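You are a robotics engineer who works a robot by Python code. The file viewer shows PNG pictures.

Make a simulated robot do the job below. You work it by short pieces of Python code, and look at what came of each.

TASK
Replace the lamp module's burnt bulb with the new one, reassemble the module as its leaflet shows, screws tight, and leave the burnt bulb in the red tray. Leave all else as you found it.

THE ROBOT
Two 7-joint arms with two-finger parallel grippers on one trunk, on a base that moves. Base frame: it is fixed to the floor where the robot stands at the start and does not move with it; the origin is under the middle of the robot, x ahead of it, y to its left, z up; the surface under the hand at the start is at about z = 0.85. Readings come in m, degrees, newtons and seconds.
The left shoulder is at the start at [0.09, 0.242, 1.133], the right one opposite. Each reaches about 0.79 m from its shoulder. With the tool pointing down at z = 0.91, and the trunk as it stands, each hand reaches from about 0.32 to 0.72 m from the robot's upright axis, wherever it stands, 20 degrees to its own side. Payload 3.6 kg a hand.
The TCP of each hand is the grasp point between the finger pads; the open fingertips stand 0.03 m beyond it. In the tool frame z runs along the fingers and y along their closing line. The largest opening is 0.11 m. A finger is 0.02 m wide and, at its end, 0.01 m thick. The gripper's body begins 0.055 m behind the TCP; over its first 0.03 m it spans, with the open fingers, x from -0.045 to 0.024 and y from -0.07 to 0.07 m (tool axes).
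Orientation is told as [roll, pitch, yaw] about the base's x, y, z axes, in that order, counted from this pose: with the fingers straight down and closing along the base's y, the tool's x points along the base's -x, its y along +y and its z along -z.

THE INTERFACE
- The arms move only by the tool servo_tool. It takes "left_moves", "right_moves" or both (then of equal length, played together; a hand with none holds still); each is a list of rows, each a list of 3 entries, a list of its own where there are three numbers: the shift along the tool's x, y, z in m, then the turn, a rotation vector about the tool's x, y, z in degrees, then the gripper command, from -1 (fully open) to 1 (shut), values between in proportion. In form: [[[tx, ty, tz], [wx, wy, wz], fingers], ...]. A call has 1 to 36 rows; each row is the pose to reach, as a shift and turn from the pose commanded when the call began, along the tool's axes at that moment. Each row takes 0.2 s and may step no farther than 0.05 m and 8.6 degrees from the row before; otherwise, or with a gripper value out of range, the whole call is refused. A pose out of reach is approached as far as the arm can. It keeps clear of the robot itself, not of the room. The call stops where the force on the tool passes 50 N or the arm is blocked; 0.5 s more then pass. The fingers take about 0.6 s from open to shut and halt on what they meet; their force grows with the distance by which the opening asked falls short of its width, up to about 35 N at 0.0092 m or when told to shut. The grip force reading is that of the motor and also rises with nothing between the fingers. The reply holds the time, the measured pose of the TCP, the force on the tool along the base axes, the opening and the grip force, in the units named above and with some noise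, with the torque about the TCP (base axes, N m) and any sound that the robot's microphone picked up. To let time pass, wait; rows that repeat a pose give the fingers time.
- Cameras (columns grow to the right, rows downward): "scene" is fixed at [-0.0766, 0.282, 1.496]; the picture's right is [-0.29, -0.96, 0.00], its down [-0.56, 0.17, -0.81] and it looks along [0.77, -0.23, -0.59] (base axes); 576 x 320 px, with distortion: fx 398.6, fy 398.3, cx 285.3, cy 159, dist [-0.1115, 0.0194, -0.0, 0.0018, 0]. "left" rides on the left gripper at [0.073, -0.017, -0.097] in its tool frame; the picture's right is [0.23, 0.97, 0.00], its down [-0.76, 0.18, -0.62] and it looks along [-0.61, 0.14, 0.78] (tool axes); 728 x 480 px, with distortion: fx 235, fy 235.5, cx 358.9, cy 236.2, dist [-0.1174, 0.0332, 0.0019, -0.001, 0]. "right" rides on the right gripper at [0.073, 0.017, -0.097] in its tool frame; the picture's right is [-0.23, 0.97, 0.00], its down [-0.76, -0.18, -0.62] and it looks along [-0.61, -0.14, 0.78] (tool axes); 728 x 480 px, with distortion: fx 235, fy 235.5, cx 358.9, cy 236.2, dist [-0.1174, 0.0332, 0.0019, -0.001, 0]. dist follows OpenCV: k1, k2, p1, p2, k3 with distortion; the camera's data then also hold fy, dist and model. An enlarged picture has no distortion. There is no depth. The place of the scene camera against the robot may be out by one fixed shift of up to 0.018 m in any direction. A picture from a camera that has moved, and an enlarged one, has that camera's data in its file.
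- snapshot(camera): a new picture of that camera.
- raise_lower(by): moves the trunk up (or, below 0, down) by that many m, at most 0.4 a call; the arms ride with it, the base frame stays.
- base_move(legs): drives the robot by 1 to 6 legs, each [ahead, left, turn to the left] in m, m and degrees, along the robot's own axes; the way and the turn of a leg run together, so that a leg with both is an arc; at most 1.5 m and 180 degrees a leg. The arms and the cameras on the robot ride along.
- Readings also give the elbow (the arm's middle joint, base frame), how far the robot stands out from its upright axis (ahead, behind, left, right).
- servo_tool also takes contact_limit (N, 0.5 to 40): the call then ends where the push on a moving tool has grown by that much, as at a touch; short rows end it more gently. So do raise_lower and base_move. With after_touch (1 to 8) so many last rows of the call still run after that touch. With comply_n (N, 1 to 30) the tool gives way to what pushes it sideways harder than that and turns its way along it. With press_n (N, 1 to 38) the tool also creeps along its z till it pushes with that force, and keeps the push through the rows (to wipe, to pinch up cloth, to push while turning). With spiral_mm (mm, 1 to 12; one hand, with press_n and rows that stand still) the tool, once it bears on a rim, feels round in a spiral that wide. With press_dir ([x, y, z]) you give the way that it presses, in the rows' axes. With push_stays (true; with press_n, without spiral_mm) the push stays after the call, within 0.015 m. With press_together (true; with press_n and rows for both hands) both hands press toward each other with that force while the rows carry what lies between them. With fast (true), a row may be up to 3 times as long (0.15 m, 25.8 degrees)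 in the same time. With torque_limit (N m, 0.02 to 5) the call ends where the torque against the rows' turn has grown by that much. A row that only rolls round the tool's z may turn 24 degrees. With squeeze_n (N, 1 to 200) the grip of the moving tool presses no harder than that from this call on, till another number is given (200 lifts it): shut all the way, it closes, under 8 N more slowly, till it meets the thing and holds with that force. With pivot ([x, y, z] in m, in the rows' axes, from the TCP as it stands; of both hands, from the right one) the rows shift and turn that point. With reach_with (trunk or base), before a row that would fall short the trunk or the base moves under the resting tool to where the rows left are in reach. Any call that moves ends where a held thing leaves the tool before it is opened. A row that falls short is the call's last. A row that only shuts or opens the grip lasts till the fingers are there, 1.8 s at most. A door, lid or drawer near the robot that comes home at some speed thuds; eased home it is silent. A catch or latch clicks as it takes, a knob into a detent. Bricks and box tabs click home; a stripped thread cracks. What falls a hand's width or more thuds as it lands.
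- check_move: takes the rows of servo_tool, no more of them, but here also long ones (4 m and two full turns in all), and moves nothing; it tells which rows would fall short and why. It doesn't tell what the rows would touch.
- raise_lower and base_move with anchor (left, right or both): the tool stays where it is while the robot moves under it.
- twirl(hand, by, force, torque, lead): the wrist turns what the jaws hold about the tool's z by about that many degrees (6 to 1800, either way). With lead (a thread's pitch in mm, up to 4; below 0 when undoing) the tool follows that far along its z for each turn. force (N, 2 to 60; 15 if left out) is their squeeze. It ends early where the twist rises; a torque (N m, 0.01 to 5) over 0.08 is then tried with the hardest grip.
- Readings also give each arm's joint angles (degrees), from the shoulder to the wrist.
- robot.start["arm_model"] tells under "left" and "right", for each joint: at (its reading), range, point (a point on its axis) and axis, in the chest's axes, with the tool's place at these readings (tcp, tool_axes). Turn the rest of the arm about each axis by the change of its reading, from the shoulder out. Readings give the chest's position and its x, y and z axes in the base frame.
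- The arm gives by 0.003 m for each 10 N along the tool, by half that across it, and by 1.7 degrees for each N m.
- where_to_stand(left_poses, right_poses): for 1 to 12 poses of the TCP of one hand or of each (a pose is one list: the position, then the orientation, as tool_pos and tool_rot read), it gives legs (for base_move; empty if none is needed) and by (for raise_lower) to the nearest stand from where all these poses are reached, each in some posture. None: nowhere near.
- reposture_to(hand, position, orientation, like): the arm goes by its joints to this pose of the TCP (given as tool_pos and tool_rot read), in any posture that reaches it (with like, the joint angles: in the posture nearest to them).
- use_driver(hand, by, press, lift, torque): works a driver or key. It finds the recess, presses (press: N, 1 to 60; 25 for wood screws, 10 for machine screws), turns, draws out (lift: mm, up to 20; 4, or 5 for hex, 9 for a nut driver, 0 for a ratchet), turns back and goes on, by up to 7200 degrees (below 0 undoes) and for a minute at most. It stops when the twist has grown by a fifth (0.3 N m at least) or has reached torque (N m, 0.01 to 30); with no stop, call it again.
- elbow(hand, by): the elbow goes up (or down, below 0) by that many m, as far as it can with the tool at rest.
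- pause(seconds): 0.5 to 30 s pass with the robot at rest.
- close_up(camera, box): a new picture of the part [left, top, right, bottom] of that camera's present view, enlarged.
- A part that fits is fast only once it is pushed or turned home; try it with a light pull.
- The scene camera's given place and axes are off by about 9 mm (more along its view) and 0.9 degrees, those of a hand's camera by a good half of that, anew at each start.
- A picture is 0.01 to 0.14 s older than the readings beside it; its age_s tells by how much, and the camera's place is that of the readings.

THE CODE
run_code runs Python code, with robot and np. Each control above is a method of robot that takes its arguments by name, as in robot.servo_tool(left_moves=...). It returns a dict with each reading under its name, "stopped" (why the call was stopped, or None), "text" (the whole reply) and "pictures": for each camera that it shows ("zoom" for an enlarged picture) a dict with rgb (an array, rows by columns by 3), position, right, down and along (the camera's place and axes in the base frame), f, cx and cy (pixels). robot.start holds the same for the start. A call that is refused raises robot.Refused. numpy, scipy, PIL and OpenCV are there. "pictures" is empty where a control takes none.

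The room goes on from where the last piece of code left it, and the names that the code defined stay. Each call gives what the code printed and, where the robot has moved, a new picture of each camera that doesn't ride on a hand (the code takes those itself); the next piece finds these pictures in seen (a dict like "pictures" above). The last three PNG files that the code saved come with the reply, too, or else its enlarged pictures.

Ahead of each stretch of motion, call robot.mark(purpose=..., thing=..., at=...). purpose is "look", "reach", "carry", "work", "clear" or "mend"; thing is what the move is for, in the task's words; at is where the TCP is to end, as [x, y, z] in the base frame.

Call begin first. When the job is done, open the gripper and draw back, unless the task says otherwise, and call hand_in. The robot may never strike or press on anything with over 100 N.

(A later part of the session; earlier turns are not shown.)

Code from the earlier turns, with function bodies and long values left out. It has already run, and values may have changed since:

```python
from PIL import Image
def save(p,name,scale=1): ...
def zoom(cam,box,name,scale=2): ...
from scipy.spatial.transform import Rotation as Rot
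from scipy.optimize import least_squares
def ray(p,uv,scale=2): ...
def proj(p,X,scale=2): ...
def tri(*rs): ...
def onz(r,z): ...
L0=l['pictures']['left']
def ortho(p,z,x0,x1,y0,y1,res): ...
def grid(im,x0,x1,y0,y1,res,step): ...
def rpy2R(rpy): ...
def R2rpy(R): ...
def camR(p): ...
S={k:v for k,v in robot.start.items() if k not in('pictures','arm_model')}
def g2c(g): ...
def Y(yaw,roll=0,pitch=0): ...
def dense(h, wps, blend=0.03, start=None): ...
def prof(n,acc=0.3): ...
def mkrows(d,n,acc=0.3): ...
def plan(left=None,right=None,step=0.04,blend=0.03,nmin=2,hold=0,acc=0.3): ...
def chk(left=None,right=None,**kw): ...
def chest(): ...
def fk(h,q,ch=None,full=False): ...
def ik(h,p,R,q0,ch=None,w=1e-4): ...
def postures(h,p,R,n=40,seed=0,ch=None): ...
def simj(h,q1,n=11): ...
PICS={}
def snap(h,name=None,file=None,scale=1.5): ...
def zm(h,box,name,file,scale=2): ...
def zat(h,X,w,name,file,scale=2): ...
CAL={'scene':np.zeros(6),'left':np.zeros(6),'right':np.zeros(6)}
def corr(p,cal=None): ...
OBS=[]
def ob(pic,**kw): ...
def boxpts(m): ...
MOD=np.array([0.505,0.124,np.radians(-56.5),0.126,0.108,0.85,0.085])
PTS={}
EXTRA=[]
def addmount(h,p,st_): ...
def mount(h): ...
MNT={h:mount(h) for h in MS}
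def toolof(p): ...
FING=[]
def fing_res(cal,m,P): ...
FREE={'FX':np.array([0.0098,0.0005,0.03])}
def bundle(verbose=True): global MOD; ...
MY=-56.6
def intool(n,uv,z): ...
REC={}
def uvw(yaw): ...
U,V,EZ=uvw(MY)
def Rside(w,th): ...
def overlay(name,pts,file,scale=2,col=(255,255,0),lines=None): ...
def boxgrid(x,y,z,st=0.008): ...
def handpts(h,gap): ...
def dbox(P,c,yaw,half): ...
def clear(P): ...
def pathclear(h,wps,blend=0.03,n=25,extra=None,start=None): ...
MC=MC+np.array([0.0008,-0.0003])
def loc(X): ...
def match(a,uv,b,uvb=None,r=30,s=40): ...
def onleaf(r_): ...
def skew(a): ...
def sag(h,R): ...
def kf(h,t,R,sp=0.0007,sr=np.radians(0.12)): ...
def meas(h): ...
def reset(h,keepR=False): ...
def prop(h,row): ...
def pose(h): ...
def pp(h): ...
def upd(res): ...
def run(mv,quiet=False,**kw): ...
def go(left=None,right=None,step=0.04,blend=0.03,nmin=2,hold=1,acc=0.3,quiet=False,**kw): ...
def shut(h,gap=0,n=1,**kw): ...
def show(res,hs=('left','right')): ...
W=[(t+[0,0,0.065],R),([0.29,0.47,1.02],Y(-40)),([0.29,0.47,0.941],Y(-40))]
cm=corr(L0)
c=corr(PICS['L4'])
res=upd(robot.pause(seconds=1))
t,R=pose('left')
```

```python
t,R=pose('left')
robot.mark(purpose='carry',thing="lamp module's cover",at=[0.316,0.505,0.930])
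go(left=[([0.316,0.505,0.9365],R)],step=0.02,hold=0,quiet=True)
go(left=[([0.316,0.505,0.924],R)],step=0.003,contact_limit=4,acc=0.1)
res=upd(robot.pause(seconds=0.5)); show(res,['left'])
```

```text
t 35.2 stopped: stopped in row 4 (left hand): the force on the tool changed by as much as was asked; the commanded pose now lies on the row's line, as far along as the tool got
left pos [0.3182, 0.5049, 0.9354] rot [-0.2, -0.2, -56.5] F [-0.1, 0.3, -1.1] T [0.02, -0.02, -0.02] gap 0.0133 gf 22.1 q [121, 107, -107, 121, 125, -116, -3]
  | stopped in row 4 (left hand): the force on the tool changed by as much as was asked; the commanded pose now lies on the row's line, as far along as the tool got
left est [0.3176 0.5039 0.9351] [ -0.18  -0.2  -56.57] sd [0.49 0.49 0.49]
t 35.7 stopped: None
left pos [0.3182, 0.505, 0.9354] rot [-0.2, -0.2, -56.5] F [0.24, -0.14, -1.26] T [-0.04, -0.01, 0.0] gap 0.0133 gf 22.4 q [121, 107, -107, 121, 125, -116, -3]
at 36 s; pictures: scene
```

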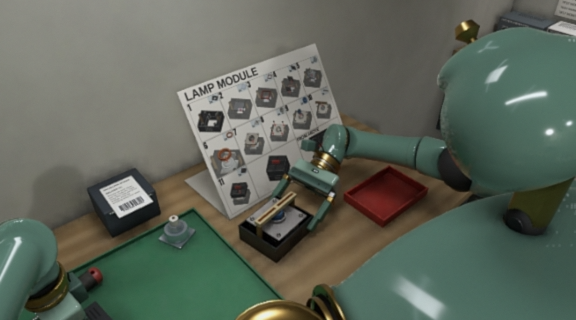

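```python
t,R=pose('left')
go(left=[(t+[0,0,-0.0013],R)],step=0.003,hold=2)
cs=corr(PICS['S8']); cr=corr(PICS['R7'])
P8=dict(sA=((538,176),(1098,609)),sB=((722,280),(486,753)),sC=((566,418),(518,380)),sD=((379,303),(990,238)),
 pA=((536,156),(1195,681)),pB=((765,286),(431,851)),pC=((571,459),(478,386)),pD=((337,316),(1040,220)),
 k1=((655,125),(725,604)),k2=((673,134),(655,622)),k3=((552,210),(703,246)),k4=((567,219),(647,264)),k5=((535,227),(700,204)),k6=((550,234),(647,221)),hA=((553,141),(1293,841)))
for k,(a,b) in P8.items():
    X,e=tri(ray(cs,a),ray(cr,b)); print(k,(loc(X)*1000).round(1),e)
```

```text
t 36.6 stopped: None
left pos [0.3164, 0.5048, 0.9349] rot [-0.2, -0.2, -56.5] F [-0.27, 0.01, -0.8] T [-0.02, 0.07, -0.04] gap 0.0133 gf 22.4 q [121, 107, -107, 121, 125, -116, -3]
  innov mm [-1.2  0.9  1.1] [-1.3 -1.2 -0.9] deg [-0.01  0.01  0.07]
left est [0.3169 0.5039 0.934 ] [ -0.18  -0.19 -56.57] sd [0.35 0.35 0.35]
sA [ 35.8  37.1 903.7] [np.float64(0.1), np.float64(0.1)]
sB [ 35.2 -34.8 903.7] [np.float64(0.3), np.float64(0.3)]
sC [-36.1 -34.2 903.2] [np.float64(0.3), np.float64(0.3)]
sD [-36.   37.4 903.4] [np.float64(0.1), np.float64(0.1)]
pA [ 45.2  45.6 900.4] [np.float64(0.2), np.float64(0.2)]
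pB [ 44.4 -43.9 899.9] [np.float64(0.5), np.float64(0.5)]
pC [-44.5 -43.3 899.8] [np.float64(0.0), np.float64(0.0)]
pD [-44.9  46.1 899.3] [np.float64(0.1), np.float64(0.1)]
k1 [ 53.2   4.3 930.7] [np.float64(0.5), np.float64(0.5)]
k2 [ 53.4  -1.9 930.6] [np.float64(0.0), np.float64(0.0)]
k3 [  4.4   4.3 930.8] [np.float64(0.1), np.float64(0.1)]
k4 [  4.2  -1.6 930.7] [np.float64(0.2), np.float64(0.2)]
k5 [ -4.    4.  930.4] [np.float64(0.1), np.float64(0.1)]
k6 [ -3.6  -1.6 930.6] [np.float64(0.1), np.float64(0.1)]
hA [ 61.6  52.7 891.8] [np.float64(0.1), np.float64(0.1)]
at 37 s; pictures: scene
```

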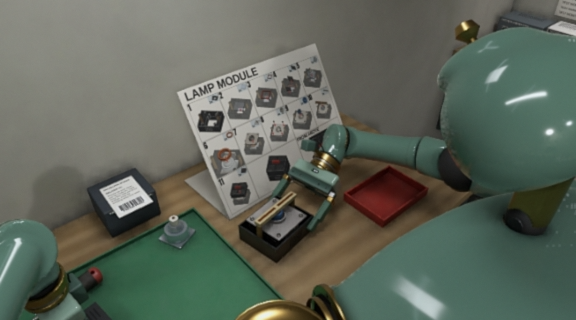

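```python
REC['cover_out']=pose('left')
zm('scene',[245,192,305,240],'S9','a.png')
zat('right',np.r_[MC,0.915]+U*0.035,150,'R8','b.png')
zm('scene',[305,92,345,135],'S10','c.png')
```

```text
at 37 s; pictures: a.png, b.png, c.png
```

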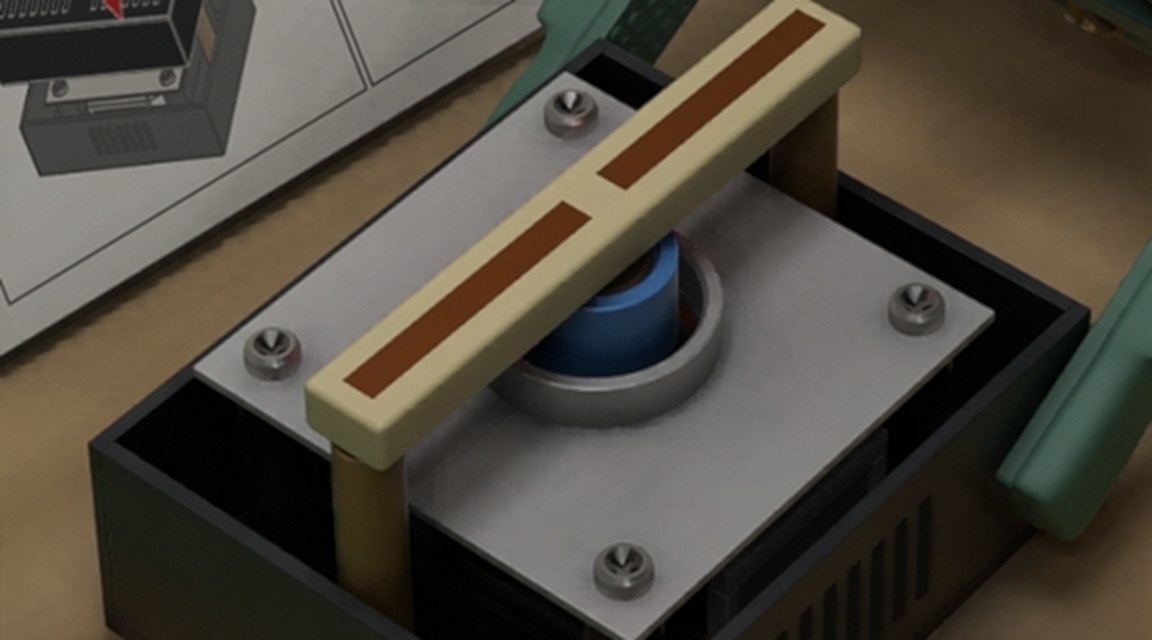

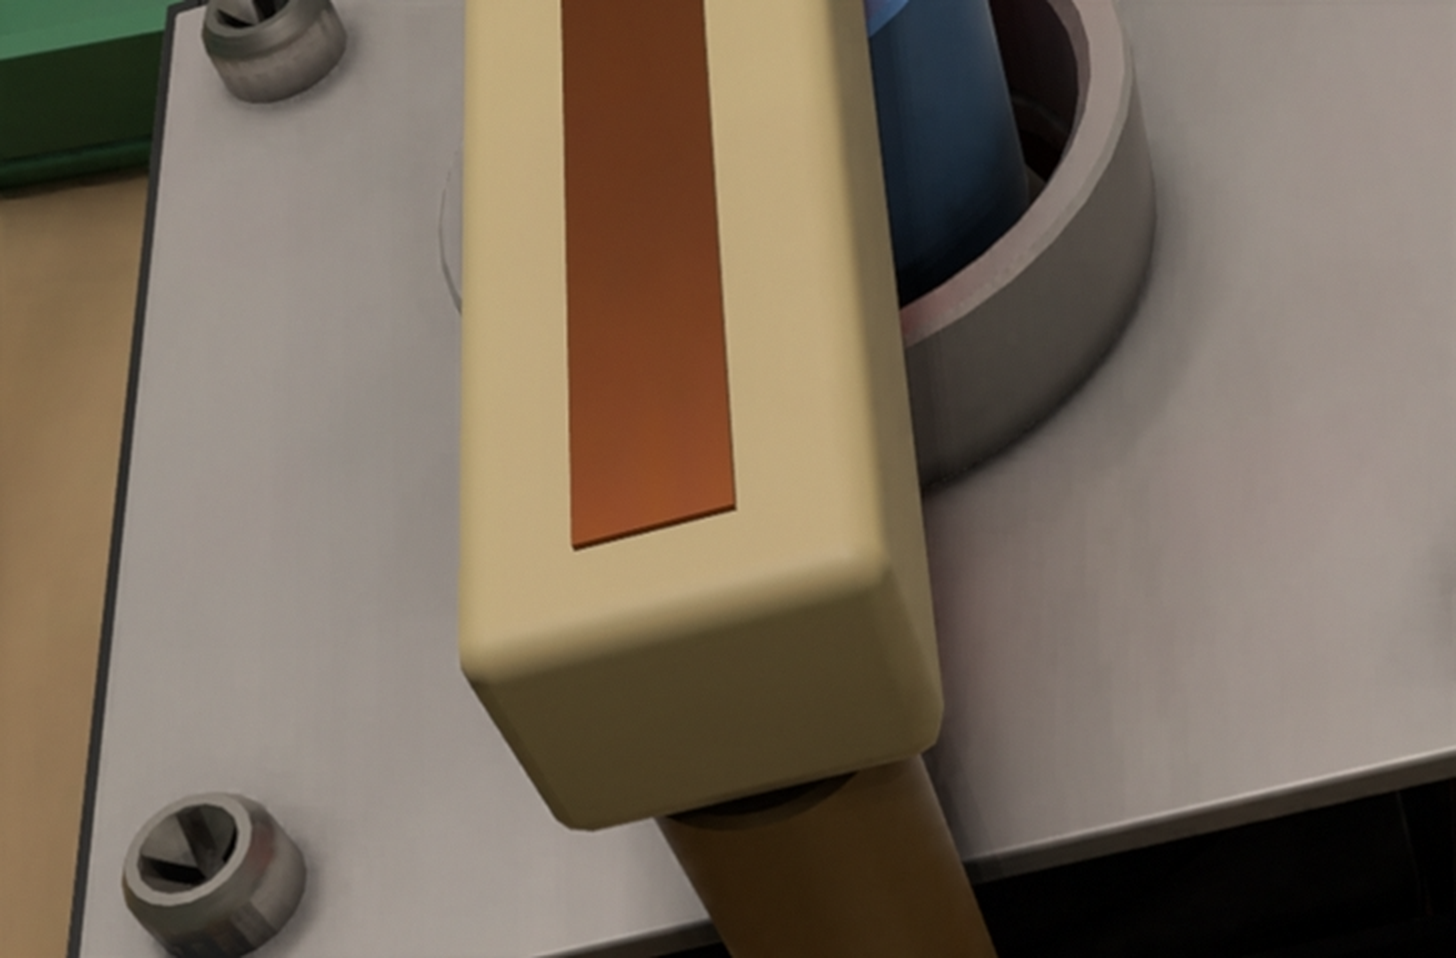

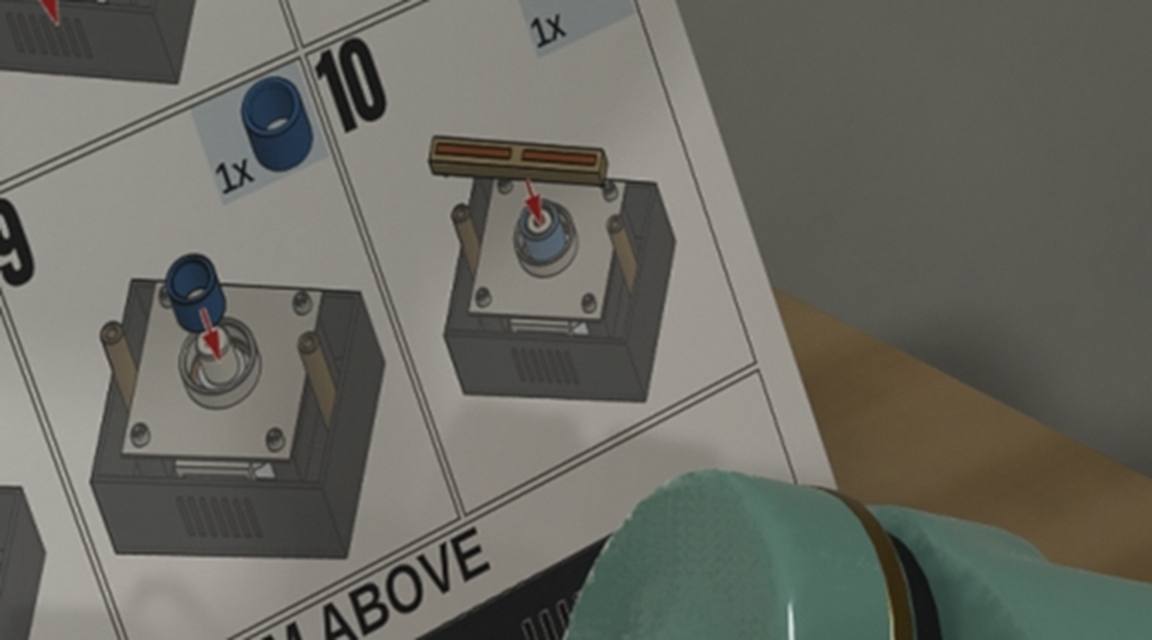

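```python
MC=(np.r_[MC,0]+U*(-0.0002)+V*0.0013)[:2]; print(MC)
robot.mark(purpose='clear',thing="lamp module's cover",at=[0.317,0.504,0.99])
shut('left',0.032,quiet=True)
t,R=pose('left')
robot.mark(purpose='reach',thing='contact bar',at=[*MC,0.952])
go(left=[(t+[0,0,0.065],R),([*MC,1.01],Y(MY)),([*MC,0.968],Y(MY),0.03)],step=0.04,blend=0.03)
zat('left',[*MC,0.925],260,'L6','a.png')
zat('right',np.r_[MC,0.925],200,'R9','b.png')
```

```text
[0.5048 0.1238]
t 41.7 stopped: None
left pos [0.5044, 0.1241, 0.9647] rot [0.2, 0.2, -56.6] F [0.0, -0.5, 0.6] T [-0.02, 0.0, 0.02] gap 0.0303 gf 0.1 q [109, 31, -96, 100, 129, -106, 45]
  innov mm [-0.4  0.3 -3.3] [-0.3  0.7 -0.6] deg [ 0.28 -0.06 -0.  ]
left est [0.5045 0.1241 0.966 ] [  0.13   0.19 -56.56] sd [0.4  0.38 0.41]
at 42 s; pictures: scene, a.png, b.png
```

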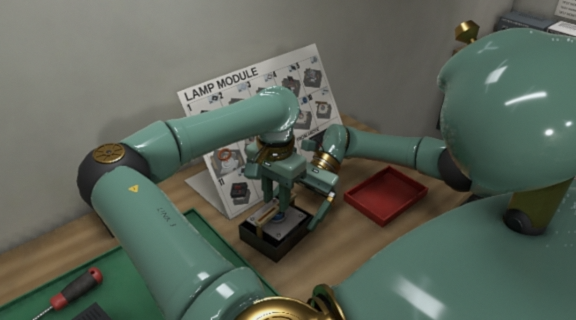

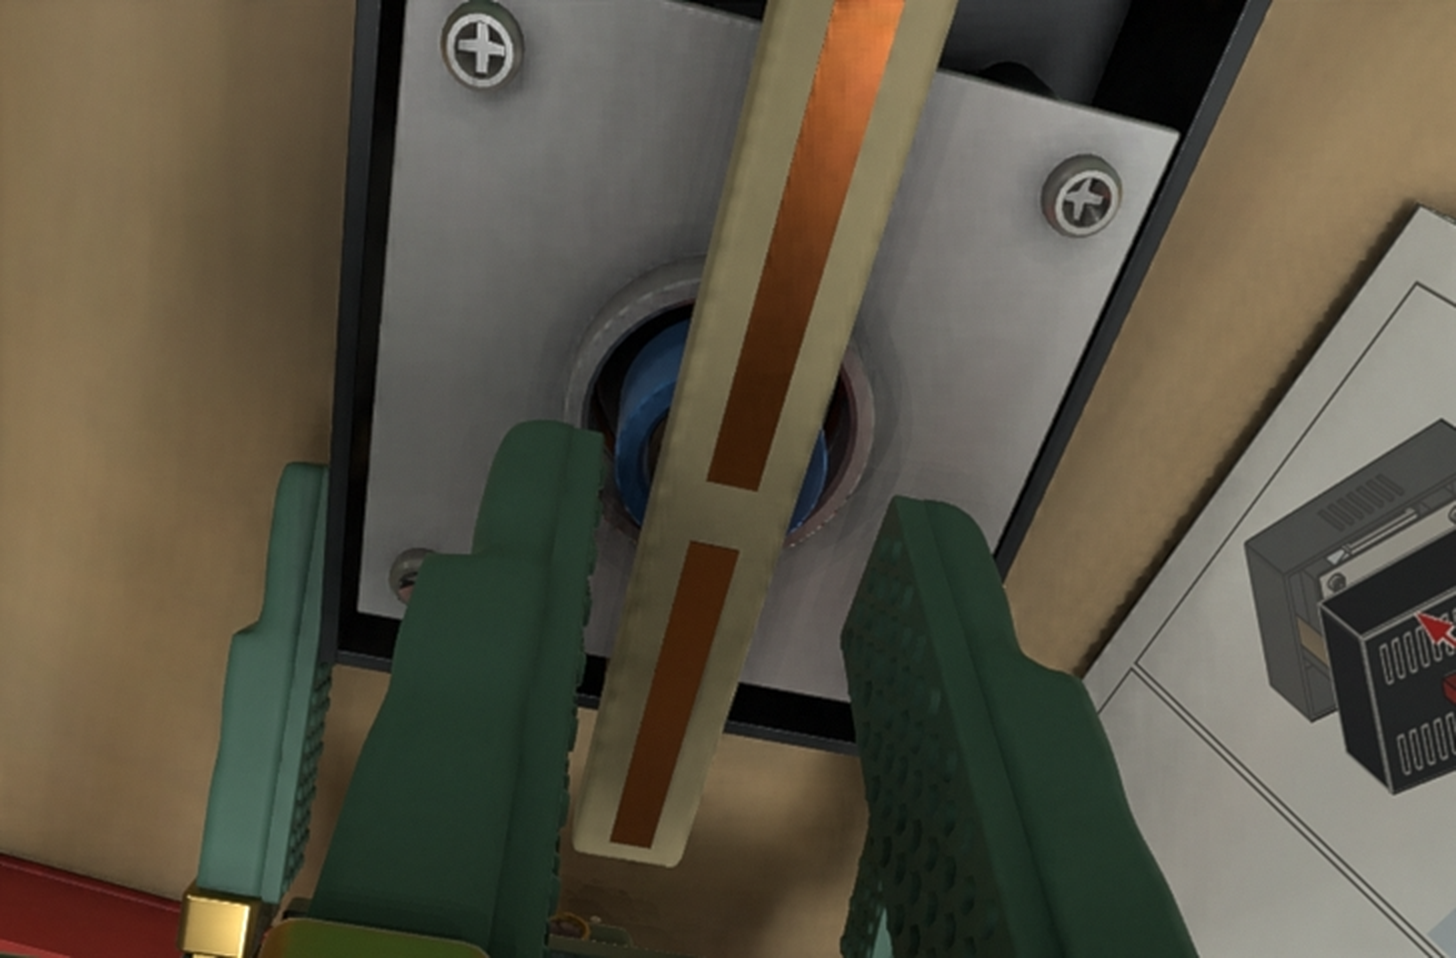

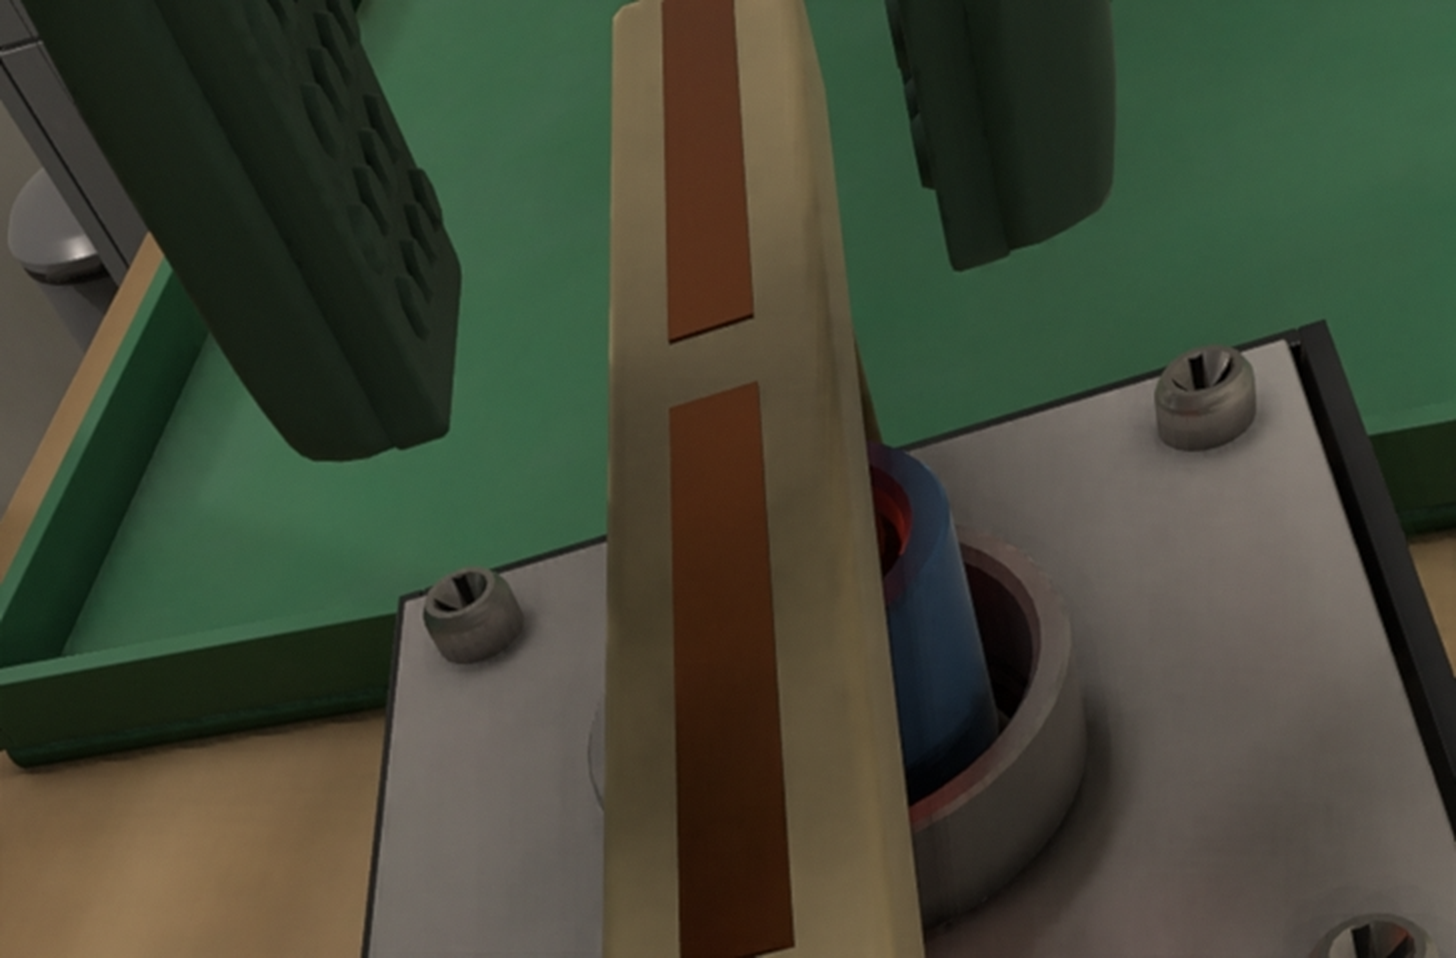

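```python
for k,(a,b) in P8.items(): ob('S8',**{k:a}); ob('R7',**{k:b})
ob('L6',k5=(757,491),k6=(707,481),k3=(739,549),k4=(691,541),k1=(650,848),k2=(611,841),pD=(1180,131),pB=(357,611),sC=(482,50),sD=(1083,202),LF=(1416,283))
ob('R9',k3=(757,381),k4=(669,408),k5=(753,317),k6=(668,342),pD=(1287,340),pC=(406,601),sC=(463,590),sD=(1208,369))
ob('S9',k1=(800,10),k2=(825,23),k3=(597,173),k4=(626,189),k5=(563,201),k6=(592,218),pA=(568,71),pB=(995,315),pD=(194,368),sA=(570,104),sB=(917,298),sC=(624,560),sD=(272,342))
ob('R8',k1=(735,508),k2=(573,547),sB=(187,848))
ob('R5',LF=(1256,126),matn=(158,121)); ob('R7',matn=(189,444)); ob('S8',LF=(239,280))
FING.append(('L6',-1,0.0303,(602,434),None)); FING.append(('L6',1,0.0303,(894,496),(841,638)))
FING+= [('R5',-1,0.1098,(358,612),(419,713)),('R5',1,0.1098,(1147,441),(1145,568))]
XF=[('R9','L6',-1,-1,0.0303,(447,434)),('R9','L6',-1,1,0.0303,(461,270)),('R9','L6',1,-1,0.0303,(955,270))] # seen in, hand pic, side, sx, gap, uv
OBS[:]=[o for o in OBS if not(o[0] in('L2','R2') and o[1]=='B')]
GE={}
def gkey(p): return (p['cam'],)+tuple(np.round(p['position'],4)) if p['cam']!='scene' else None
for n,p in PICS.items(): p['M']=camR(p)
def corr(p,cal=None,ge=None):
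    c=(cal or CAL)[p['cam']]; M=p['M'] if 'M' in p else camR(p); pos=np.array(p['position'],float)
    g=(GE if ge is None else ge).get(gkey(p))
    if g is not None:
        t=pos-M@MNT[p['cam']][1].T@MNT[p['cam']][0]; dR=Rot.from_rotvec(g[3:]).as_matrix(); pos=t+g[:3]+dR@(pos-t); M=dR@M
    M2=M@Rot.from_rotvec(c[3:]).as_matrix()
    q=dict(p); q['position']=pos+M@c[:3]; q['right'],q['down'],q['along']=M2.T
    if p['cam']!='scene':
        a,Mm=MNT[p['cam']]; q['tR']=M@Mm.T; q['tt']=pos-q['tR']@a
    return q
def intool(n,uv,z):
    c=corr(PICS[n]); t,R=c['tt'],c['tR']; o,d=ray(c,uv); return onz((R.T@(o-t),R.T@d),z)*1000
def bundle(verbose=True,it=8):
    global MOD
    names=sorted(({k for _,k,_ in OBS}|set(FREE))-set(boxpts(MOD)))
    for n in names:
        if n not in PTS:
            rs=[ray(corr(PICS[p]),uv) for p,k,uv in OBS if k==n]; PTS[n]=tri(*rs)[0] if len(rs)>1 else onz(rs[0],0.9)
    pics=sorted({p for p,_,_ in OBS}|{f[0] for f in FING}|{f[0] for f in XF}|{f[1] for f in XF})
    gs=sorted({gkey(PICS[p]) for p in pics}-{None}); n0=25+3*len(names)
    byp={p:([k for q,k,_ in OBS if q==p],np.array([uv for q,_,uv in OBS if q==p])) for p in pics}
    def un(x):
        cal={c:x[6*i:6*i+6] for i,c in enumerate(('scene','left','right'))}; m=x[18:25]
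        P=boxpts(m); P.update({n:x[25+3*i:28+3*i] for i,n in enumerate(names)}); return cal,m,P,{g:x[n0+6*i:n0+6*i+6] for i,g in enumerate(gs)}
    lab=[]
    def f(x):
        cal,m,P,ge=un(x); cp={p:corr(PICS[p],cal,ge) for p in pics}; r_=[]; lab.clear()
        def add(c,X,uv,s0):
            mpp=((X-c['position'])@c['along'])[:,None]/(2*c['f']); r_.append(((proj(c,X)-uv)*mpp/np.hypot(1.5*mpp,s0)).ravel())
        for p in pics:
            ks,uv=byp[p]
            if ks: add(cp[p],np.array([P[k] for k in ks]),uv,0.00015); lab.extend((p,k) for k in ks)
        ex=P['FX']
        for n,s_,g,a,b in FING:
            for uv,sx in((a,1),(b,-1)):
                if uv is not None: add(cp[n],(cp[n]['tt']+cp[n]['tR']@np.array([sx*ex[0],s_*(g/2+ex[1]),ex[2]]))[None],np.array([uv]),0.0002); lab.append((n,'fing'))
        for n,hn,s_,sx,g,uv in XF:
            add(cp[n],(cp[hn]['tt']+cp[hn]['tR']@np.array([sx*ex[0],s_*(g/2+ex[1]),ex[2]]))[None],np.array([uv]),0.0003); lab.append((n,'xf'))
        r_.append([(ex[0]-0.0098)/0.0005,(ex[1]-0.0005)/0.001,(ex[2]-0.03)/0.0005,(m[5]-0.85)/0.003])
        r_.append(cal['scene']/0.01)
        for h in('left','right'): r_.append(cal[h]/[0.003,0.003,0.008,0.008,0.008,0.008])
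        for g in gs: r_.append(ge[g]/[0.0007,0.0007,0.0007,0.0017,0.0017,0.0017])
        for e in EXTRA: r_.append(np.atleast_1d(e(cal,m,P)))
        return np.concatenate(r_)
    x=np.r_[CAL['scene'],CAL['left'],CAL['right'],MOD,np.concatenate([PTS[n] for n in names]),np.concatenate([GE.get(g,np.zeros(6)) for g in gs])]
    for i in range(3):
        r0=f(x); J=np.stack([(f(x+1e-6*e)-r0)/1e-6 for e in np.eye(len(x))],1)
        w=1/np.sqrt(np.sqrt(1+(r0/2)**2)); H=(J*w[:,None]).T@(J*w[:,None])+1e2*np.eye(len(x)); x=x-np.linalg.solve(H,J.T@(w*w*r0))
    r0=f(x); cal,m,P,ge=un(x); CAL.update(cal); MOD=m; PTS.update(P); GE.update(ge); sd=np.sqrt(np.diag(np.linalg.inv(H)))
    if verbose:
        for i,c in enumerate(('scene','left','right')): print(c,(cal[c][:3]*1000).round(2),np.degrees(cal[c][3:]).round(2),'sd',(sd[6*i:6*i+3]*1000).round(2))
        print('MOD',m,np.degrees(m[2]),'FX',P['FX']*1000)
        rr=r0[:2*len(lab)].reshape(-1,2); print('rms',np.sqrt((rr**2).mean()))
        for l_,e in zip(lab,rr):
            if np.abs(e).max()>2.5: print('  out',l_,e.round(1))
        for g in gs: print([p for p in pics if gkey(PICS[p])==g],(ge[g][:3]*1000).round(1),np.degrees(ge[g][3:]).round(2))
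EXTRA[:]=[lambda cal,m,P:[(P[a][2]-P[b][2])/0.0002 for a,b in(('pA','pB'),('pB','pC'),('pC','pD'),('sA','sB'),('sB','sC'),('sC','sD'),('k1','k5'))]]
import time; t0=time.time(); bundle(); print(time.time()-t0)
for k in P8: print(k,(loc(PTS[k])*1000).round(1))
c=corr(PICS['L6']); print('left tcp',loc(c['tt'])*1000,R2rpy(c['tR']),'est',loc(pose('left')[0])*1000)
```

```text
scene [-8.52  5.35  8.43] [-0.06  0.86  0.33] sd [1.71 1.88 1.7 ]
left [-4.71 -2.2   9.04] [ 0.29 -0.41  0.19] sd [0.3  0.39 0.5 ]
right [ 2.89 -0.43 10.9 ] [-0.2   0.68  0.22] sd [0.26 0.33 0.48]
MOD [ 0.5027  0.1239 -0.9887  0.123   0.103   0.8509  0.0847] -56.649559192370134 FX [ 9.6706  0.9483 29.81  ]
rms 0.5791025528202652
  out ('S8', 'k1') [ 2.7 -0.2]
  out ('z11', 'fing') [-0.1  3.6]
['z12', 'z15', 'z16', 'z8'] [0.5 0.7 0.5] [ 0.04 -0.01  0.06]
['L1'] [-0.1  0.2 -0.6] [-0.03  0.01 -0.02]
['L2'] [0. 0. 0.] [0. 0. 0.]
['L6'] [ 0.3 -0.1 -0.7] [ 0.01 -0.02 -0.07]
['z11', 'z13'] [-0.1  0.7  0.2] [ 0.02 -0.03  0.03]
['R1'] [ 0.  -0.3 -0.6] [ 0.03 -0.05 -0.02]
['R2'] [ 0.2 -0.4 -0.1] [-0.02  0.05 -0.01]
['R7'] [ 0.1 -0.6  0.5] [0.02 0.03 0.05]
['R8'] [-0.4 -0.1  0. ] [ 0.   -0.01 -0.  ]
['R9'] [-0.2 -0.3  0.3] [ 0.01 -0.    0.06]
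['R5'] [-0.3  0.2  0.4] [ 0.02 -0.01  0.02]
2.1322953701019287
sA [ 34.9  35.8 903.2]
sB [ 34.5 -36.4 903.3]
sC [-37.3 -35.9 903.2]
sD [-36.9  35.9 903.2]
pA [ 44.2  44.3 899.4]
pB [ 43.4 -45.5 899.3]
pC [-46.1 -45.  899.3]
pD [-46.   44.7 899.1]
k1 [ 52.7   2.4 930.1]
k2 [ 52.7  -3.3 930.2]
k3 [  2.8   2.6 930.2]
k4 [  2.9  -3.3 930.2]
k5 [ -5.1   2.6 930.1]
k6 [ -5.1  -3.3 930.1]
hA [ 60.7  51.5 890.7]
left tcp [ -0.601    0.2341 964.8871] [  0.1863   0.2454 -56.5446] est [ -0.3662  -0.034  965.9828]
at 42 s; pictures: none, as the robot has not moved
```

```python
MC=np.mean([PTS[k][:2] for k in('sA','sB','sC','sD')],0); d=PTS['sA']+PTS['sB']-PTS['sC']-PTS['sD']; d2=PTS['sA']+PTS['sD']-PTS['sC']-PTS['sB']
MY=(np.degrees(np.arctan2(d[1],d[0]))+np.degrees(np.arctan2(d2[1],d2[0]))-90)/2; U,V,EZ=uvw(MY); print(MC,MY)
def fix(h,name,sp=0.0002):
    c=corr(PICS[name]); kf(h,c['tt'],c['tR'],sp,np.radians(0.1)); pp(h)
fix('left','L6')
go(left=[([*MC,0.952],Y(MY),0.024)],step=0.01)
shut('left',0,squeeze_n=25)
REC['bar_in']=pose('left'); t,R=REC['bar_in']
zat('left',[*MC,0.925],260,'L7',None)
robot.mark(purpose='work',thing='contact bar, pulled off its posts',at=(t+[0,0,0.014]).tolist())
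res=go(left=[(t+[0,0,0.016],R)],step=0.003,hold=2,contact_limit=25); show(res,['right'])
zm('scene',[245,188,305,236],'S11','a.png')
zat('right',np.r_[MC,0.925]+U*0.02,260,'R10','b.png')
```

```text
[0.504  0.1247] -56.87733366927975
left est [0.5046 0.1243 0.9651] [  0.15   0.22 -56.55] sd [0.18 0.18 0.18]
t 42.4 stopped: None
left pos [0.503, 0.1247, 0.9506] rot [0.1, 0.3, -57.1] F [-0.5, -0.9, -0.3] T [0.0, 0.0, 0.03] gap 0.0243 gf 0.1 q [107, 32, -96, 101, 127, -105, 44]
  innov mm [-1.  -0.  -1.4] [-1.3 -0.4  0.6] deg [ 0.31  0.08 -0.22]
left est [0.5038 0.1247 0.9519] [  0.01   0.11 -56.95] sd [0.19 0.18 0.19]
t 43.6 stopped: None
left pos [0.5034, 0.1242, 0.9501] rot [0.0, 0.2, -57.1] F [0.58, -1.14, -0.13] T [-0.02, -0.02, 0.01] gap 0.015 gf 21.1 q [107, 32, -96, 100, 127, -104, 44]
left est [0.5038 0.1247 0.9519] [  0.01   0.11 -56.95] sd [0.19 0.19 0.19]
t 45.8 stopped: None
left pos [0.5026, 0.1248, 0.9662] rot [0.0, 0.3, -57.1] F [-0.06, -0.42, -0.72] T [0.01, 0.0, 0.0] gap 0.015 gf 20.5 q [109, 32, -96, 100, 130, -106, 45]
  | heard: pop
  innov mm [-1.2  0.1 -1.7] [-0.9 -1.  -0.7] deg [ 0.16  0.12 -0.15]
left est [0.5036 0.1246 0.9677] [  0.01   0.17 -57.  ] sd [0.2  0.19 0.2 ]
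t 45.8 stopped: None
right pos [0.54, 0.0682, 0.8794] rot [-0.3, 62.1, -57.0] F [0.54, -0.83, 0.26] T [-0.03, -0.08, -0.01] gap 0.1036 gf 35.3 q [84, 0, -88, 35, -68, 98, -130]
  | heard: pop
at 46 s; pictures: scene, a.png, b.png
```

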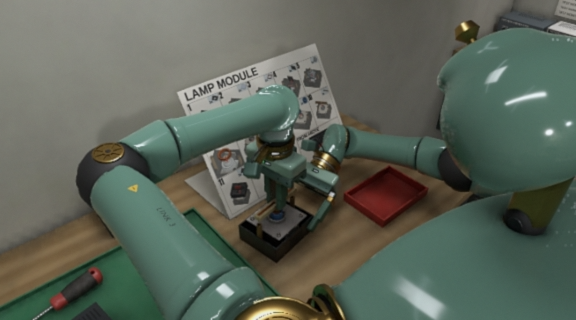

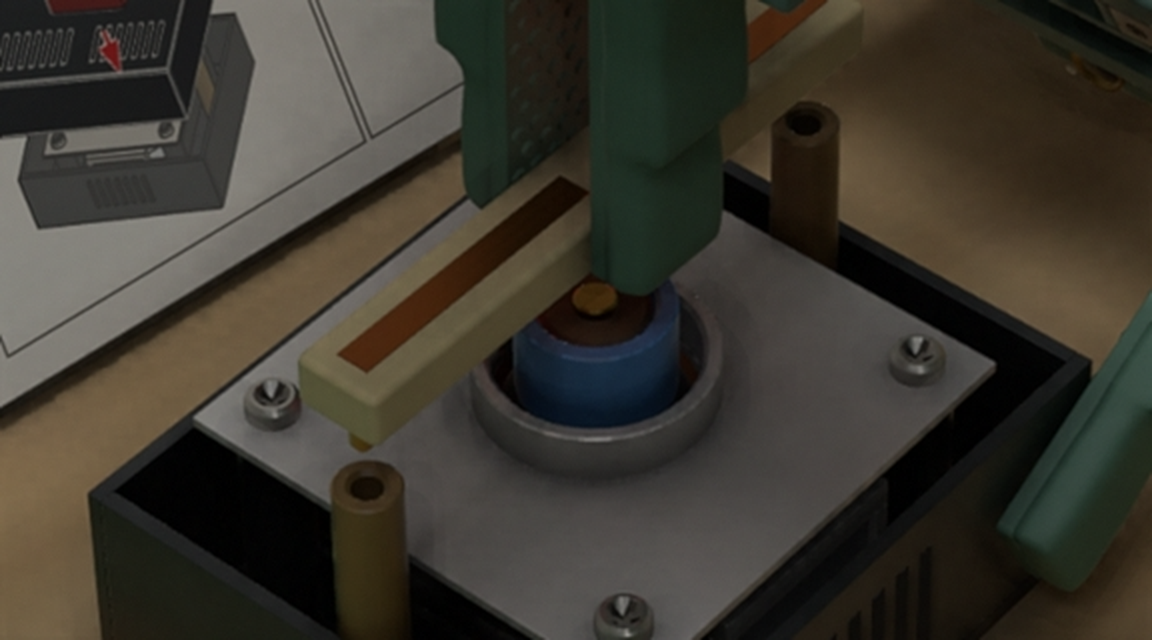

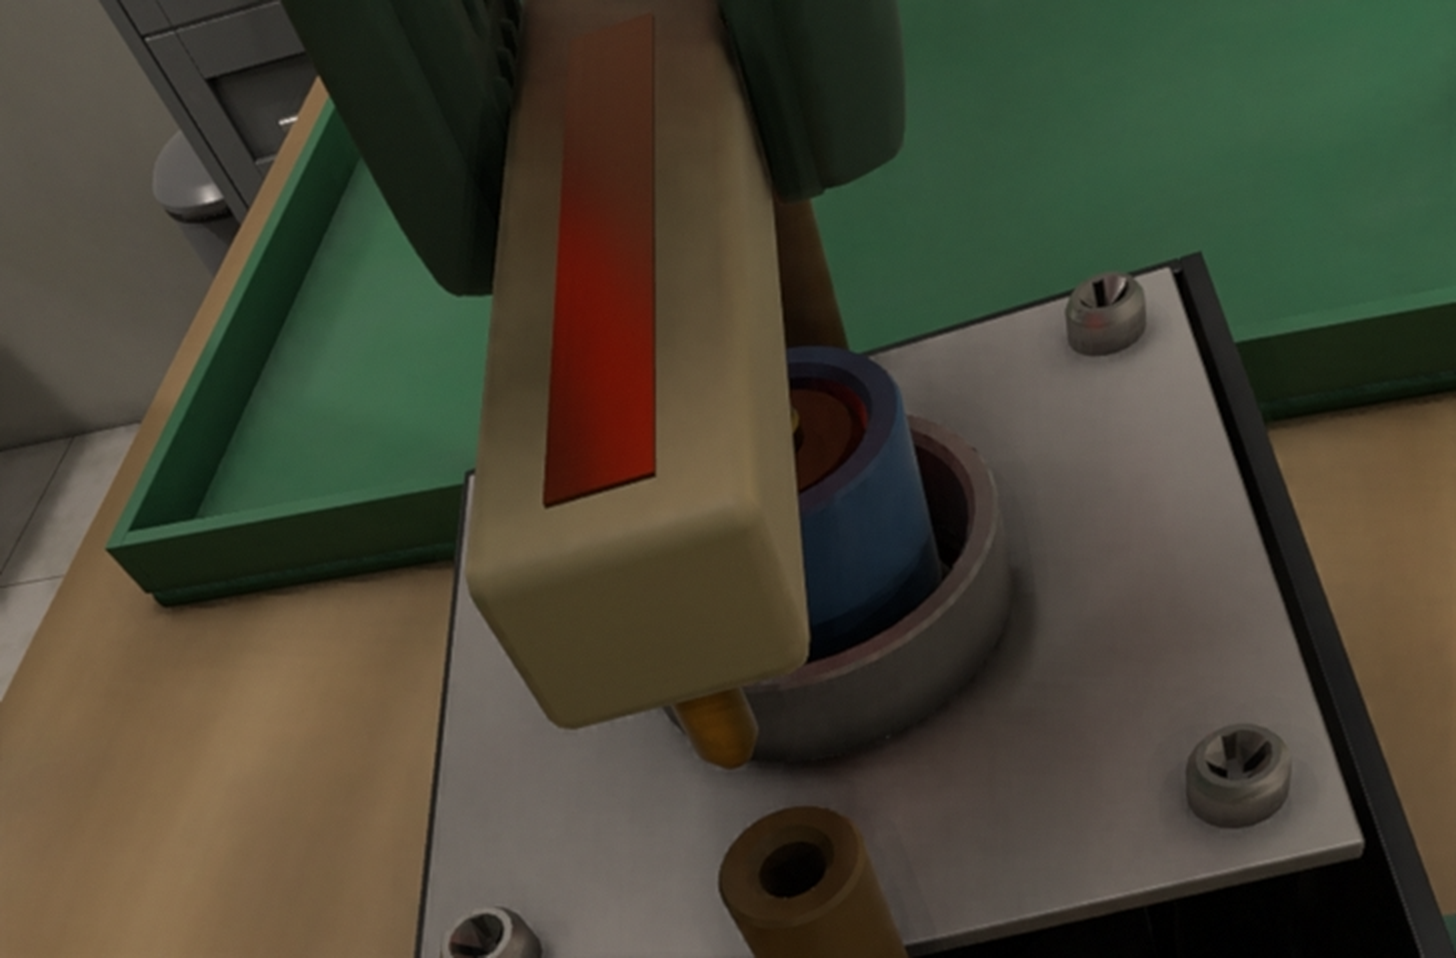

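```python
def resect(name,obs,sp=0.0008,sr=0.002,prior=None,pts=None):
    # pose error of one hand picture from known points
    p=PICS[name]; k=gkey(p); ks=list(obs); X=np.array([(pts or PTS)[a] for a in ks]); uv=np.array([obs[a] for a in ks],float)
    g0=np.zeros(6)
    if prior is not None:
        t,R=toolof(p); g0=np.r_[prior[0]-t,Rot.from_matrix(prior[1]@R.T).as_rotvec()]
    def f(g):
        c=corr(p,None,{k:g}); mpp=((X-c['position'])@c['along'])[:,None]/(2*c['f'])
        return np.r_[((proj(c,X)-uv)*mpp/np.hypot(1.5*mpp,0.00015)).ravel(),(g-g0)/([sp]*3+[sr]*3)]
    s=least_squares(f,g0,x_scale=0.001); GE[k]=s.x; c=corr(p)
    print(name,'err mm',(s.x[:3]*1000).round(1),'deg',np.degrees(s.x[3:]).round(2),'res',np.abs(s.fun[:-6]).max().round(1),'tcp',c['tt'],R2rpy(c['tR']).round(2))
    return c
cr=resect('R10',dict(pD=(1171,267),pA=(1363,842),sA=(1238,751),sD=(1106,291),matn=(106,548),pC=(468,477)))
cs=corr(PICS['S11'])
print('post+',[(loc(x)*1000,e) for x,e in [tri(ray(cs,(805,119)),ray(cr,(792,865)))]],'post-',loc(onz(ray(cs,(367,484)),0.9195))*1000)
o,d=ray(cr,(733,762)); X=o+d*(0.0535-(o-np.r_[MC,0])@U)/(d@U); print('pin tip',loc(X)*1000)
o,d=ray(cs,(361,447)); X=o+d*(-0.0535-(o-np.r_[MC,0])@U)/(d@U); print('pin tip',loc(X)*1000)
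for uv in[(560,728),(805,662),(470,575),(755,505)]:
    o,d=ray(cr,uv); X=o+d*(0.058-(o-np.r_[MC,0])@U)/(d@U); print('bar end',loc(X)*1000)
print('S11 check',proj(cs,[PTS[k] for k in('pB','pD','sB','sD')]))
t,R=pose('left'); tc,Rc=REC['cover_out']
robot.mark(purpose='carry',thing='contact bar',at=[*tc[:2],0.949])
go(left=[(t+[0,0,0.035],R),([*tc[:2],1.01],Rc),([*tc[:2],0.960],Rc)],step=0.04,blend=0.025)
zat('left',[*tc[:2],0.92],260,'L8','a.png')
```

```text
R10 err mm [-0.2 -0.2  0.3] deg [0.07 0.04 0.02] res 1.4 tcp [0.5405 0.0687 0.8798] [ -0.31  62.08 -57.1 ]
post+ [(array([ 53.324 ,   0.3654, 919.8608]), [np.float64(0.1), np.float64(0.1)])] post- [-51.9167   0.1427 919.5   ]
pin tip [ 53.5     -0.2878 929.4667]
pin tip [-53.5     -0.5436 928.8848]
bar end [ 58.      -7.1723 938.1284]
bar end [ 58.       7.2251 938.2009]
bar end [ 58.      -6.832  947.1786]
bar end [ 58.       7.618  946.6742]
S11 check [[995.0116 366.3691]
 [191.6743 421.2263]
 [915.5643 352.9333]
 [270.7127 395.7125]]
t 49.9 stopped: None
left pos [0.3158, 0.5039, 0.9586] rot [-0.3, 0.0, -56.7] F [0.5, -0.3, -0.4] T [-0.03, 0.0, 0.03] gap 0.015 gf 20.3 q [120, 107, -101, 121, 132, -123, 1]
  innov mm [-1.1 -0.  -1.4] [-1.1  0.2 -1.1] deg [ 0.09  0.2  -0.13]
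left est [0.3161 0.5039 0.9591] [ -0.23  -0.09 -56.62] sd [0.38 0.36 0.38]
at 50 s; pictures: scene, a.png
```

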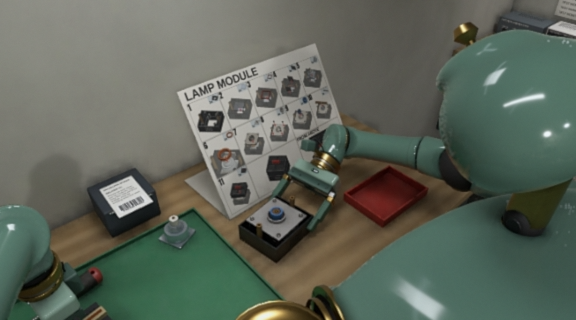

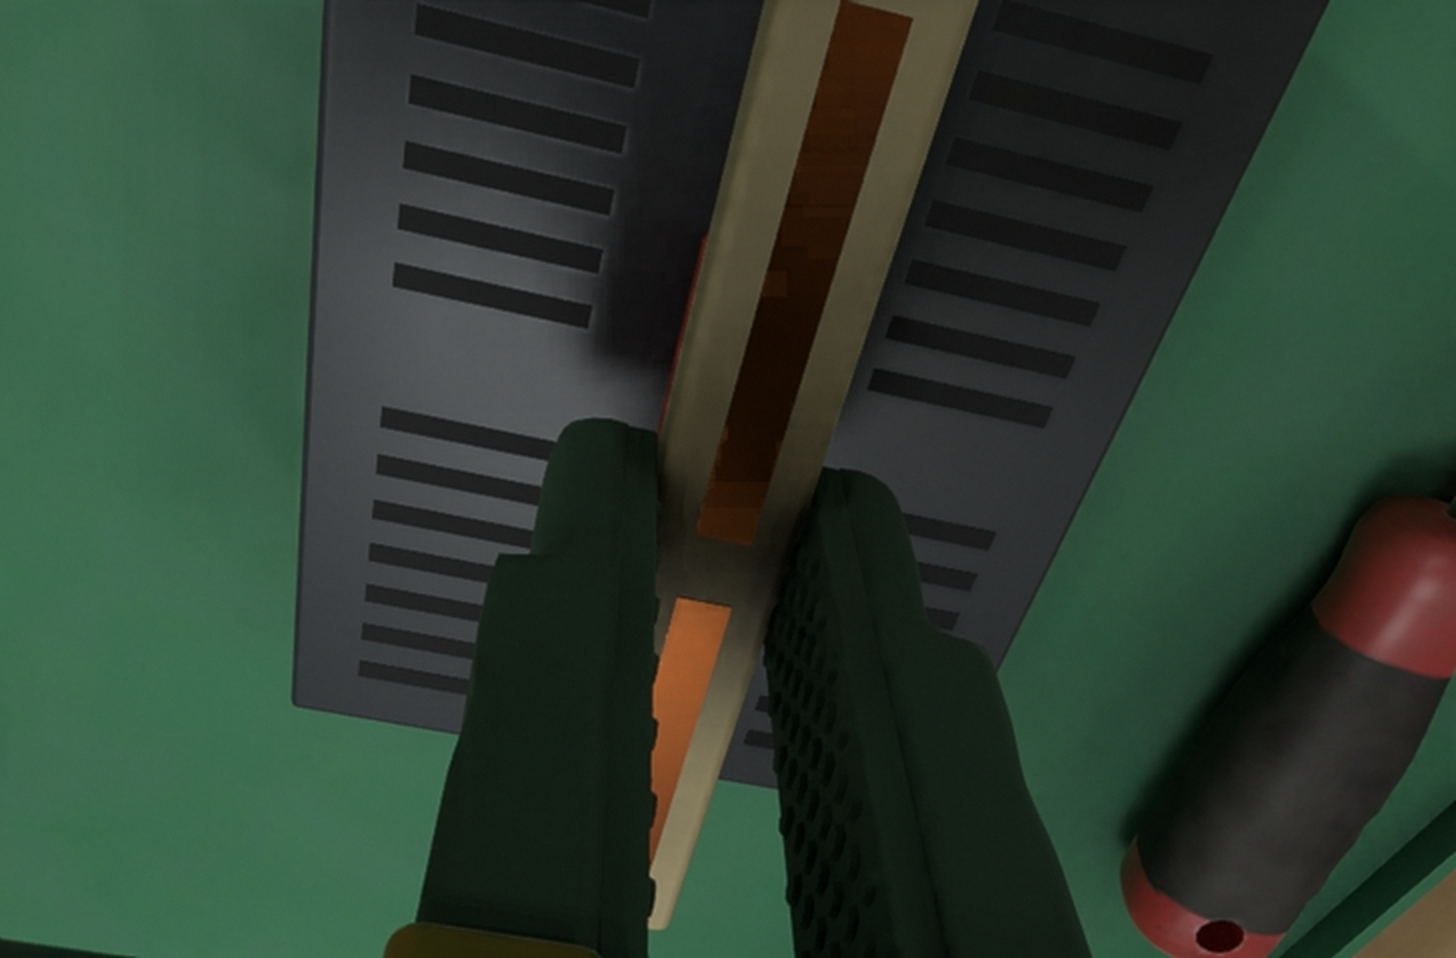

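```python
q=[intool('L8',uv,0.058) for uv in[(590,329),(393,287),(867,390),(1046,428),(381,407),(996,532)]]; print(np.array(q).round(1))
dy=np.mean([a[1] for a in q[:4]])/1000; t,R=pose('left')
go(left=[(t+R[:,1]*dy+[0,0,-0.017],R)],step=0.003,contact_limit=3,acc=0.1)
res=upd(robot.pause(seconds=0.5)); show(res,['left'])
zm('scene',[245,188,305,236],'S12','a.png')
zat('right',np.r_[MC,0.91],160,'R11','b.png')
```

```text
[[  7.8 -16.7  58. ]
 [  7.7 -41.   58. ]
 [  7.7  19.3  58. ]
 [  7.8  43.8  58. ]
 [ -8.5 -41.2  58. ]
 [ -8.5  43.4  58. ]]
t 51.6 stopped: stopped in row 6 (left hand): the force on the tool changed by as much as was asked; the commanded pose now lies on the row's line, as far along as the tool got
left pos [0.3167, 0.5042, 0.9485] rot [-0.3, 0.0, -56.7] F [0.1, 0.4, -0.2] T [-0.02, 0.02, -0.01] gap 0.015 gf 21.3 q [120, 107, -103, 121, 129, -120, -1]
  | stopped in row 6 (left hand): the force on the tool changed by as much as was asked; the commanded pose now lies on the row's line, as far along as the tool got
left est [0.3164 0.5042 0.9483] [ -0.31  -0.06 -56.71] sd [0.49 0.49 0.49]
t 52.1 stopped: None
left pos [0.3168, 0.5043, 0.9485] rot [-0.3, 0.0, -56.7] F [-0.09, 0.1, -0.02] T [-0.02, -0.01, 0.0] gap 0.015 gf 21.2 q [120, 107, -103, 121, 129, -120, -1]
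at 52 s; pictures: scene, a.png, b.png
```

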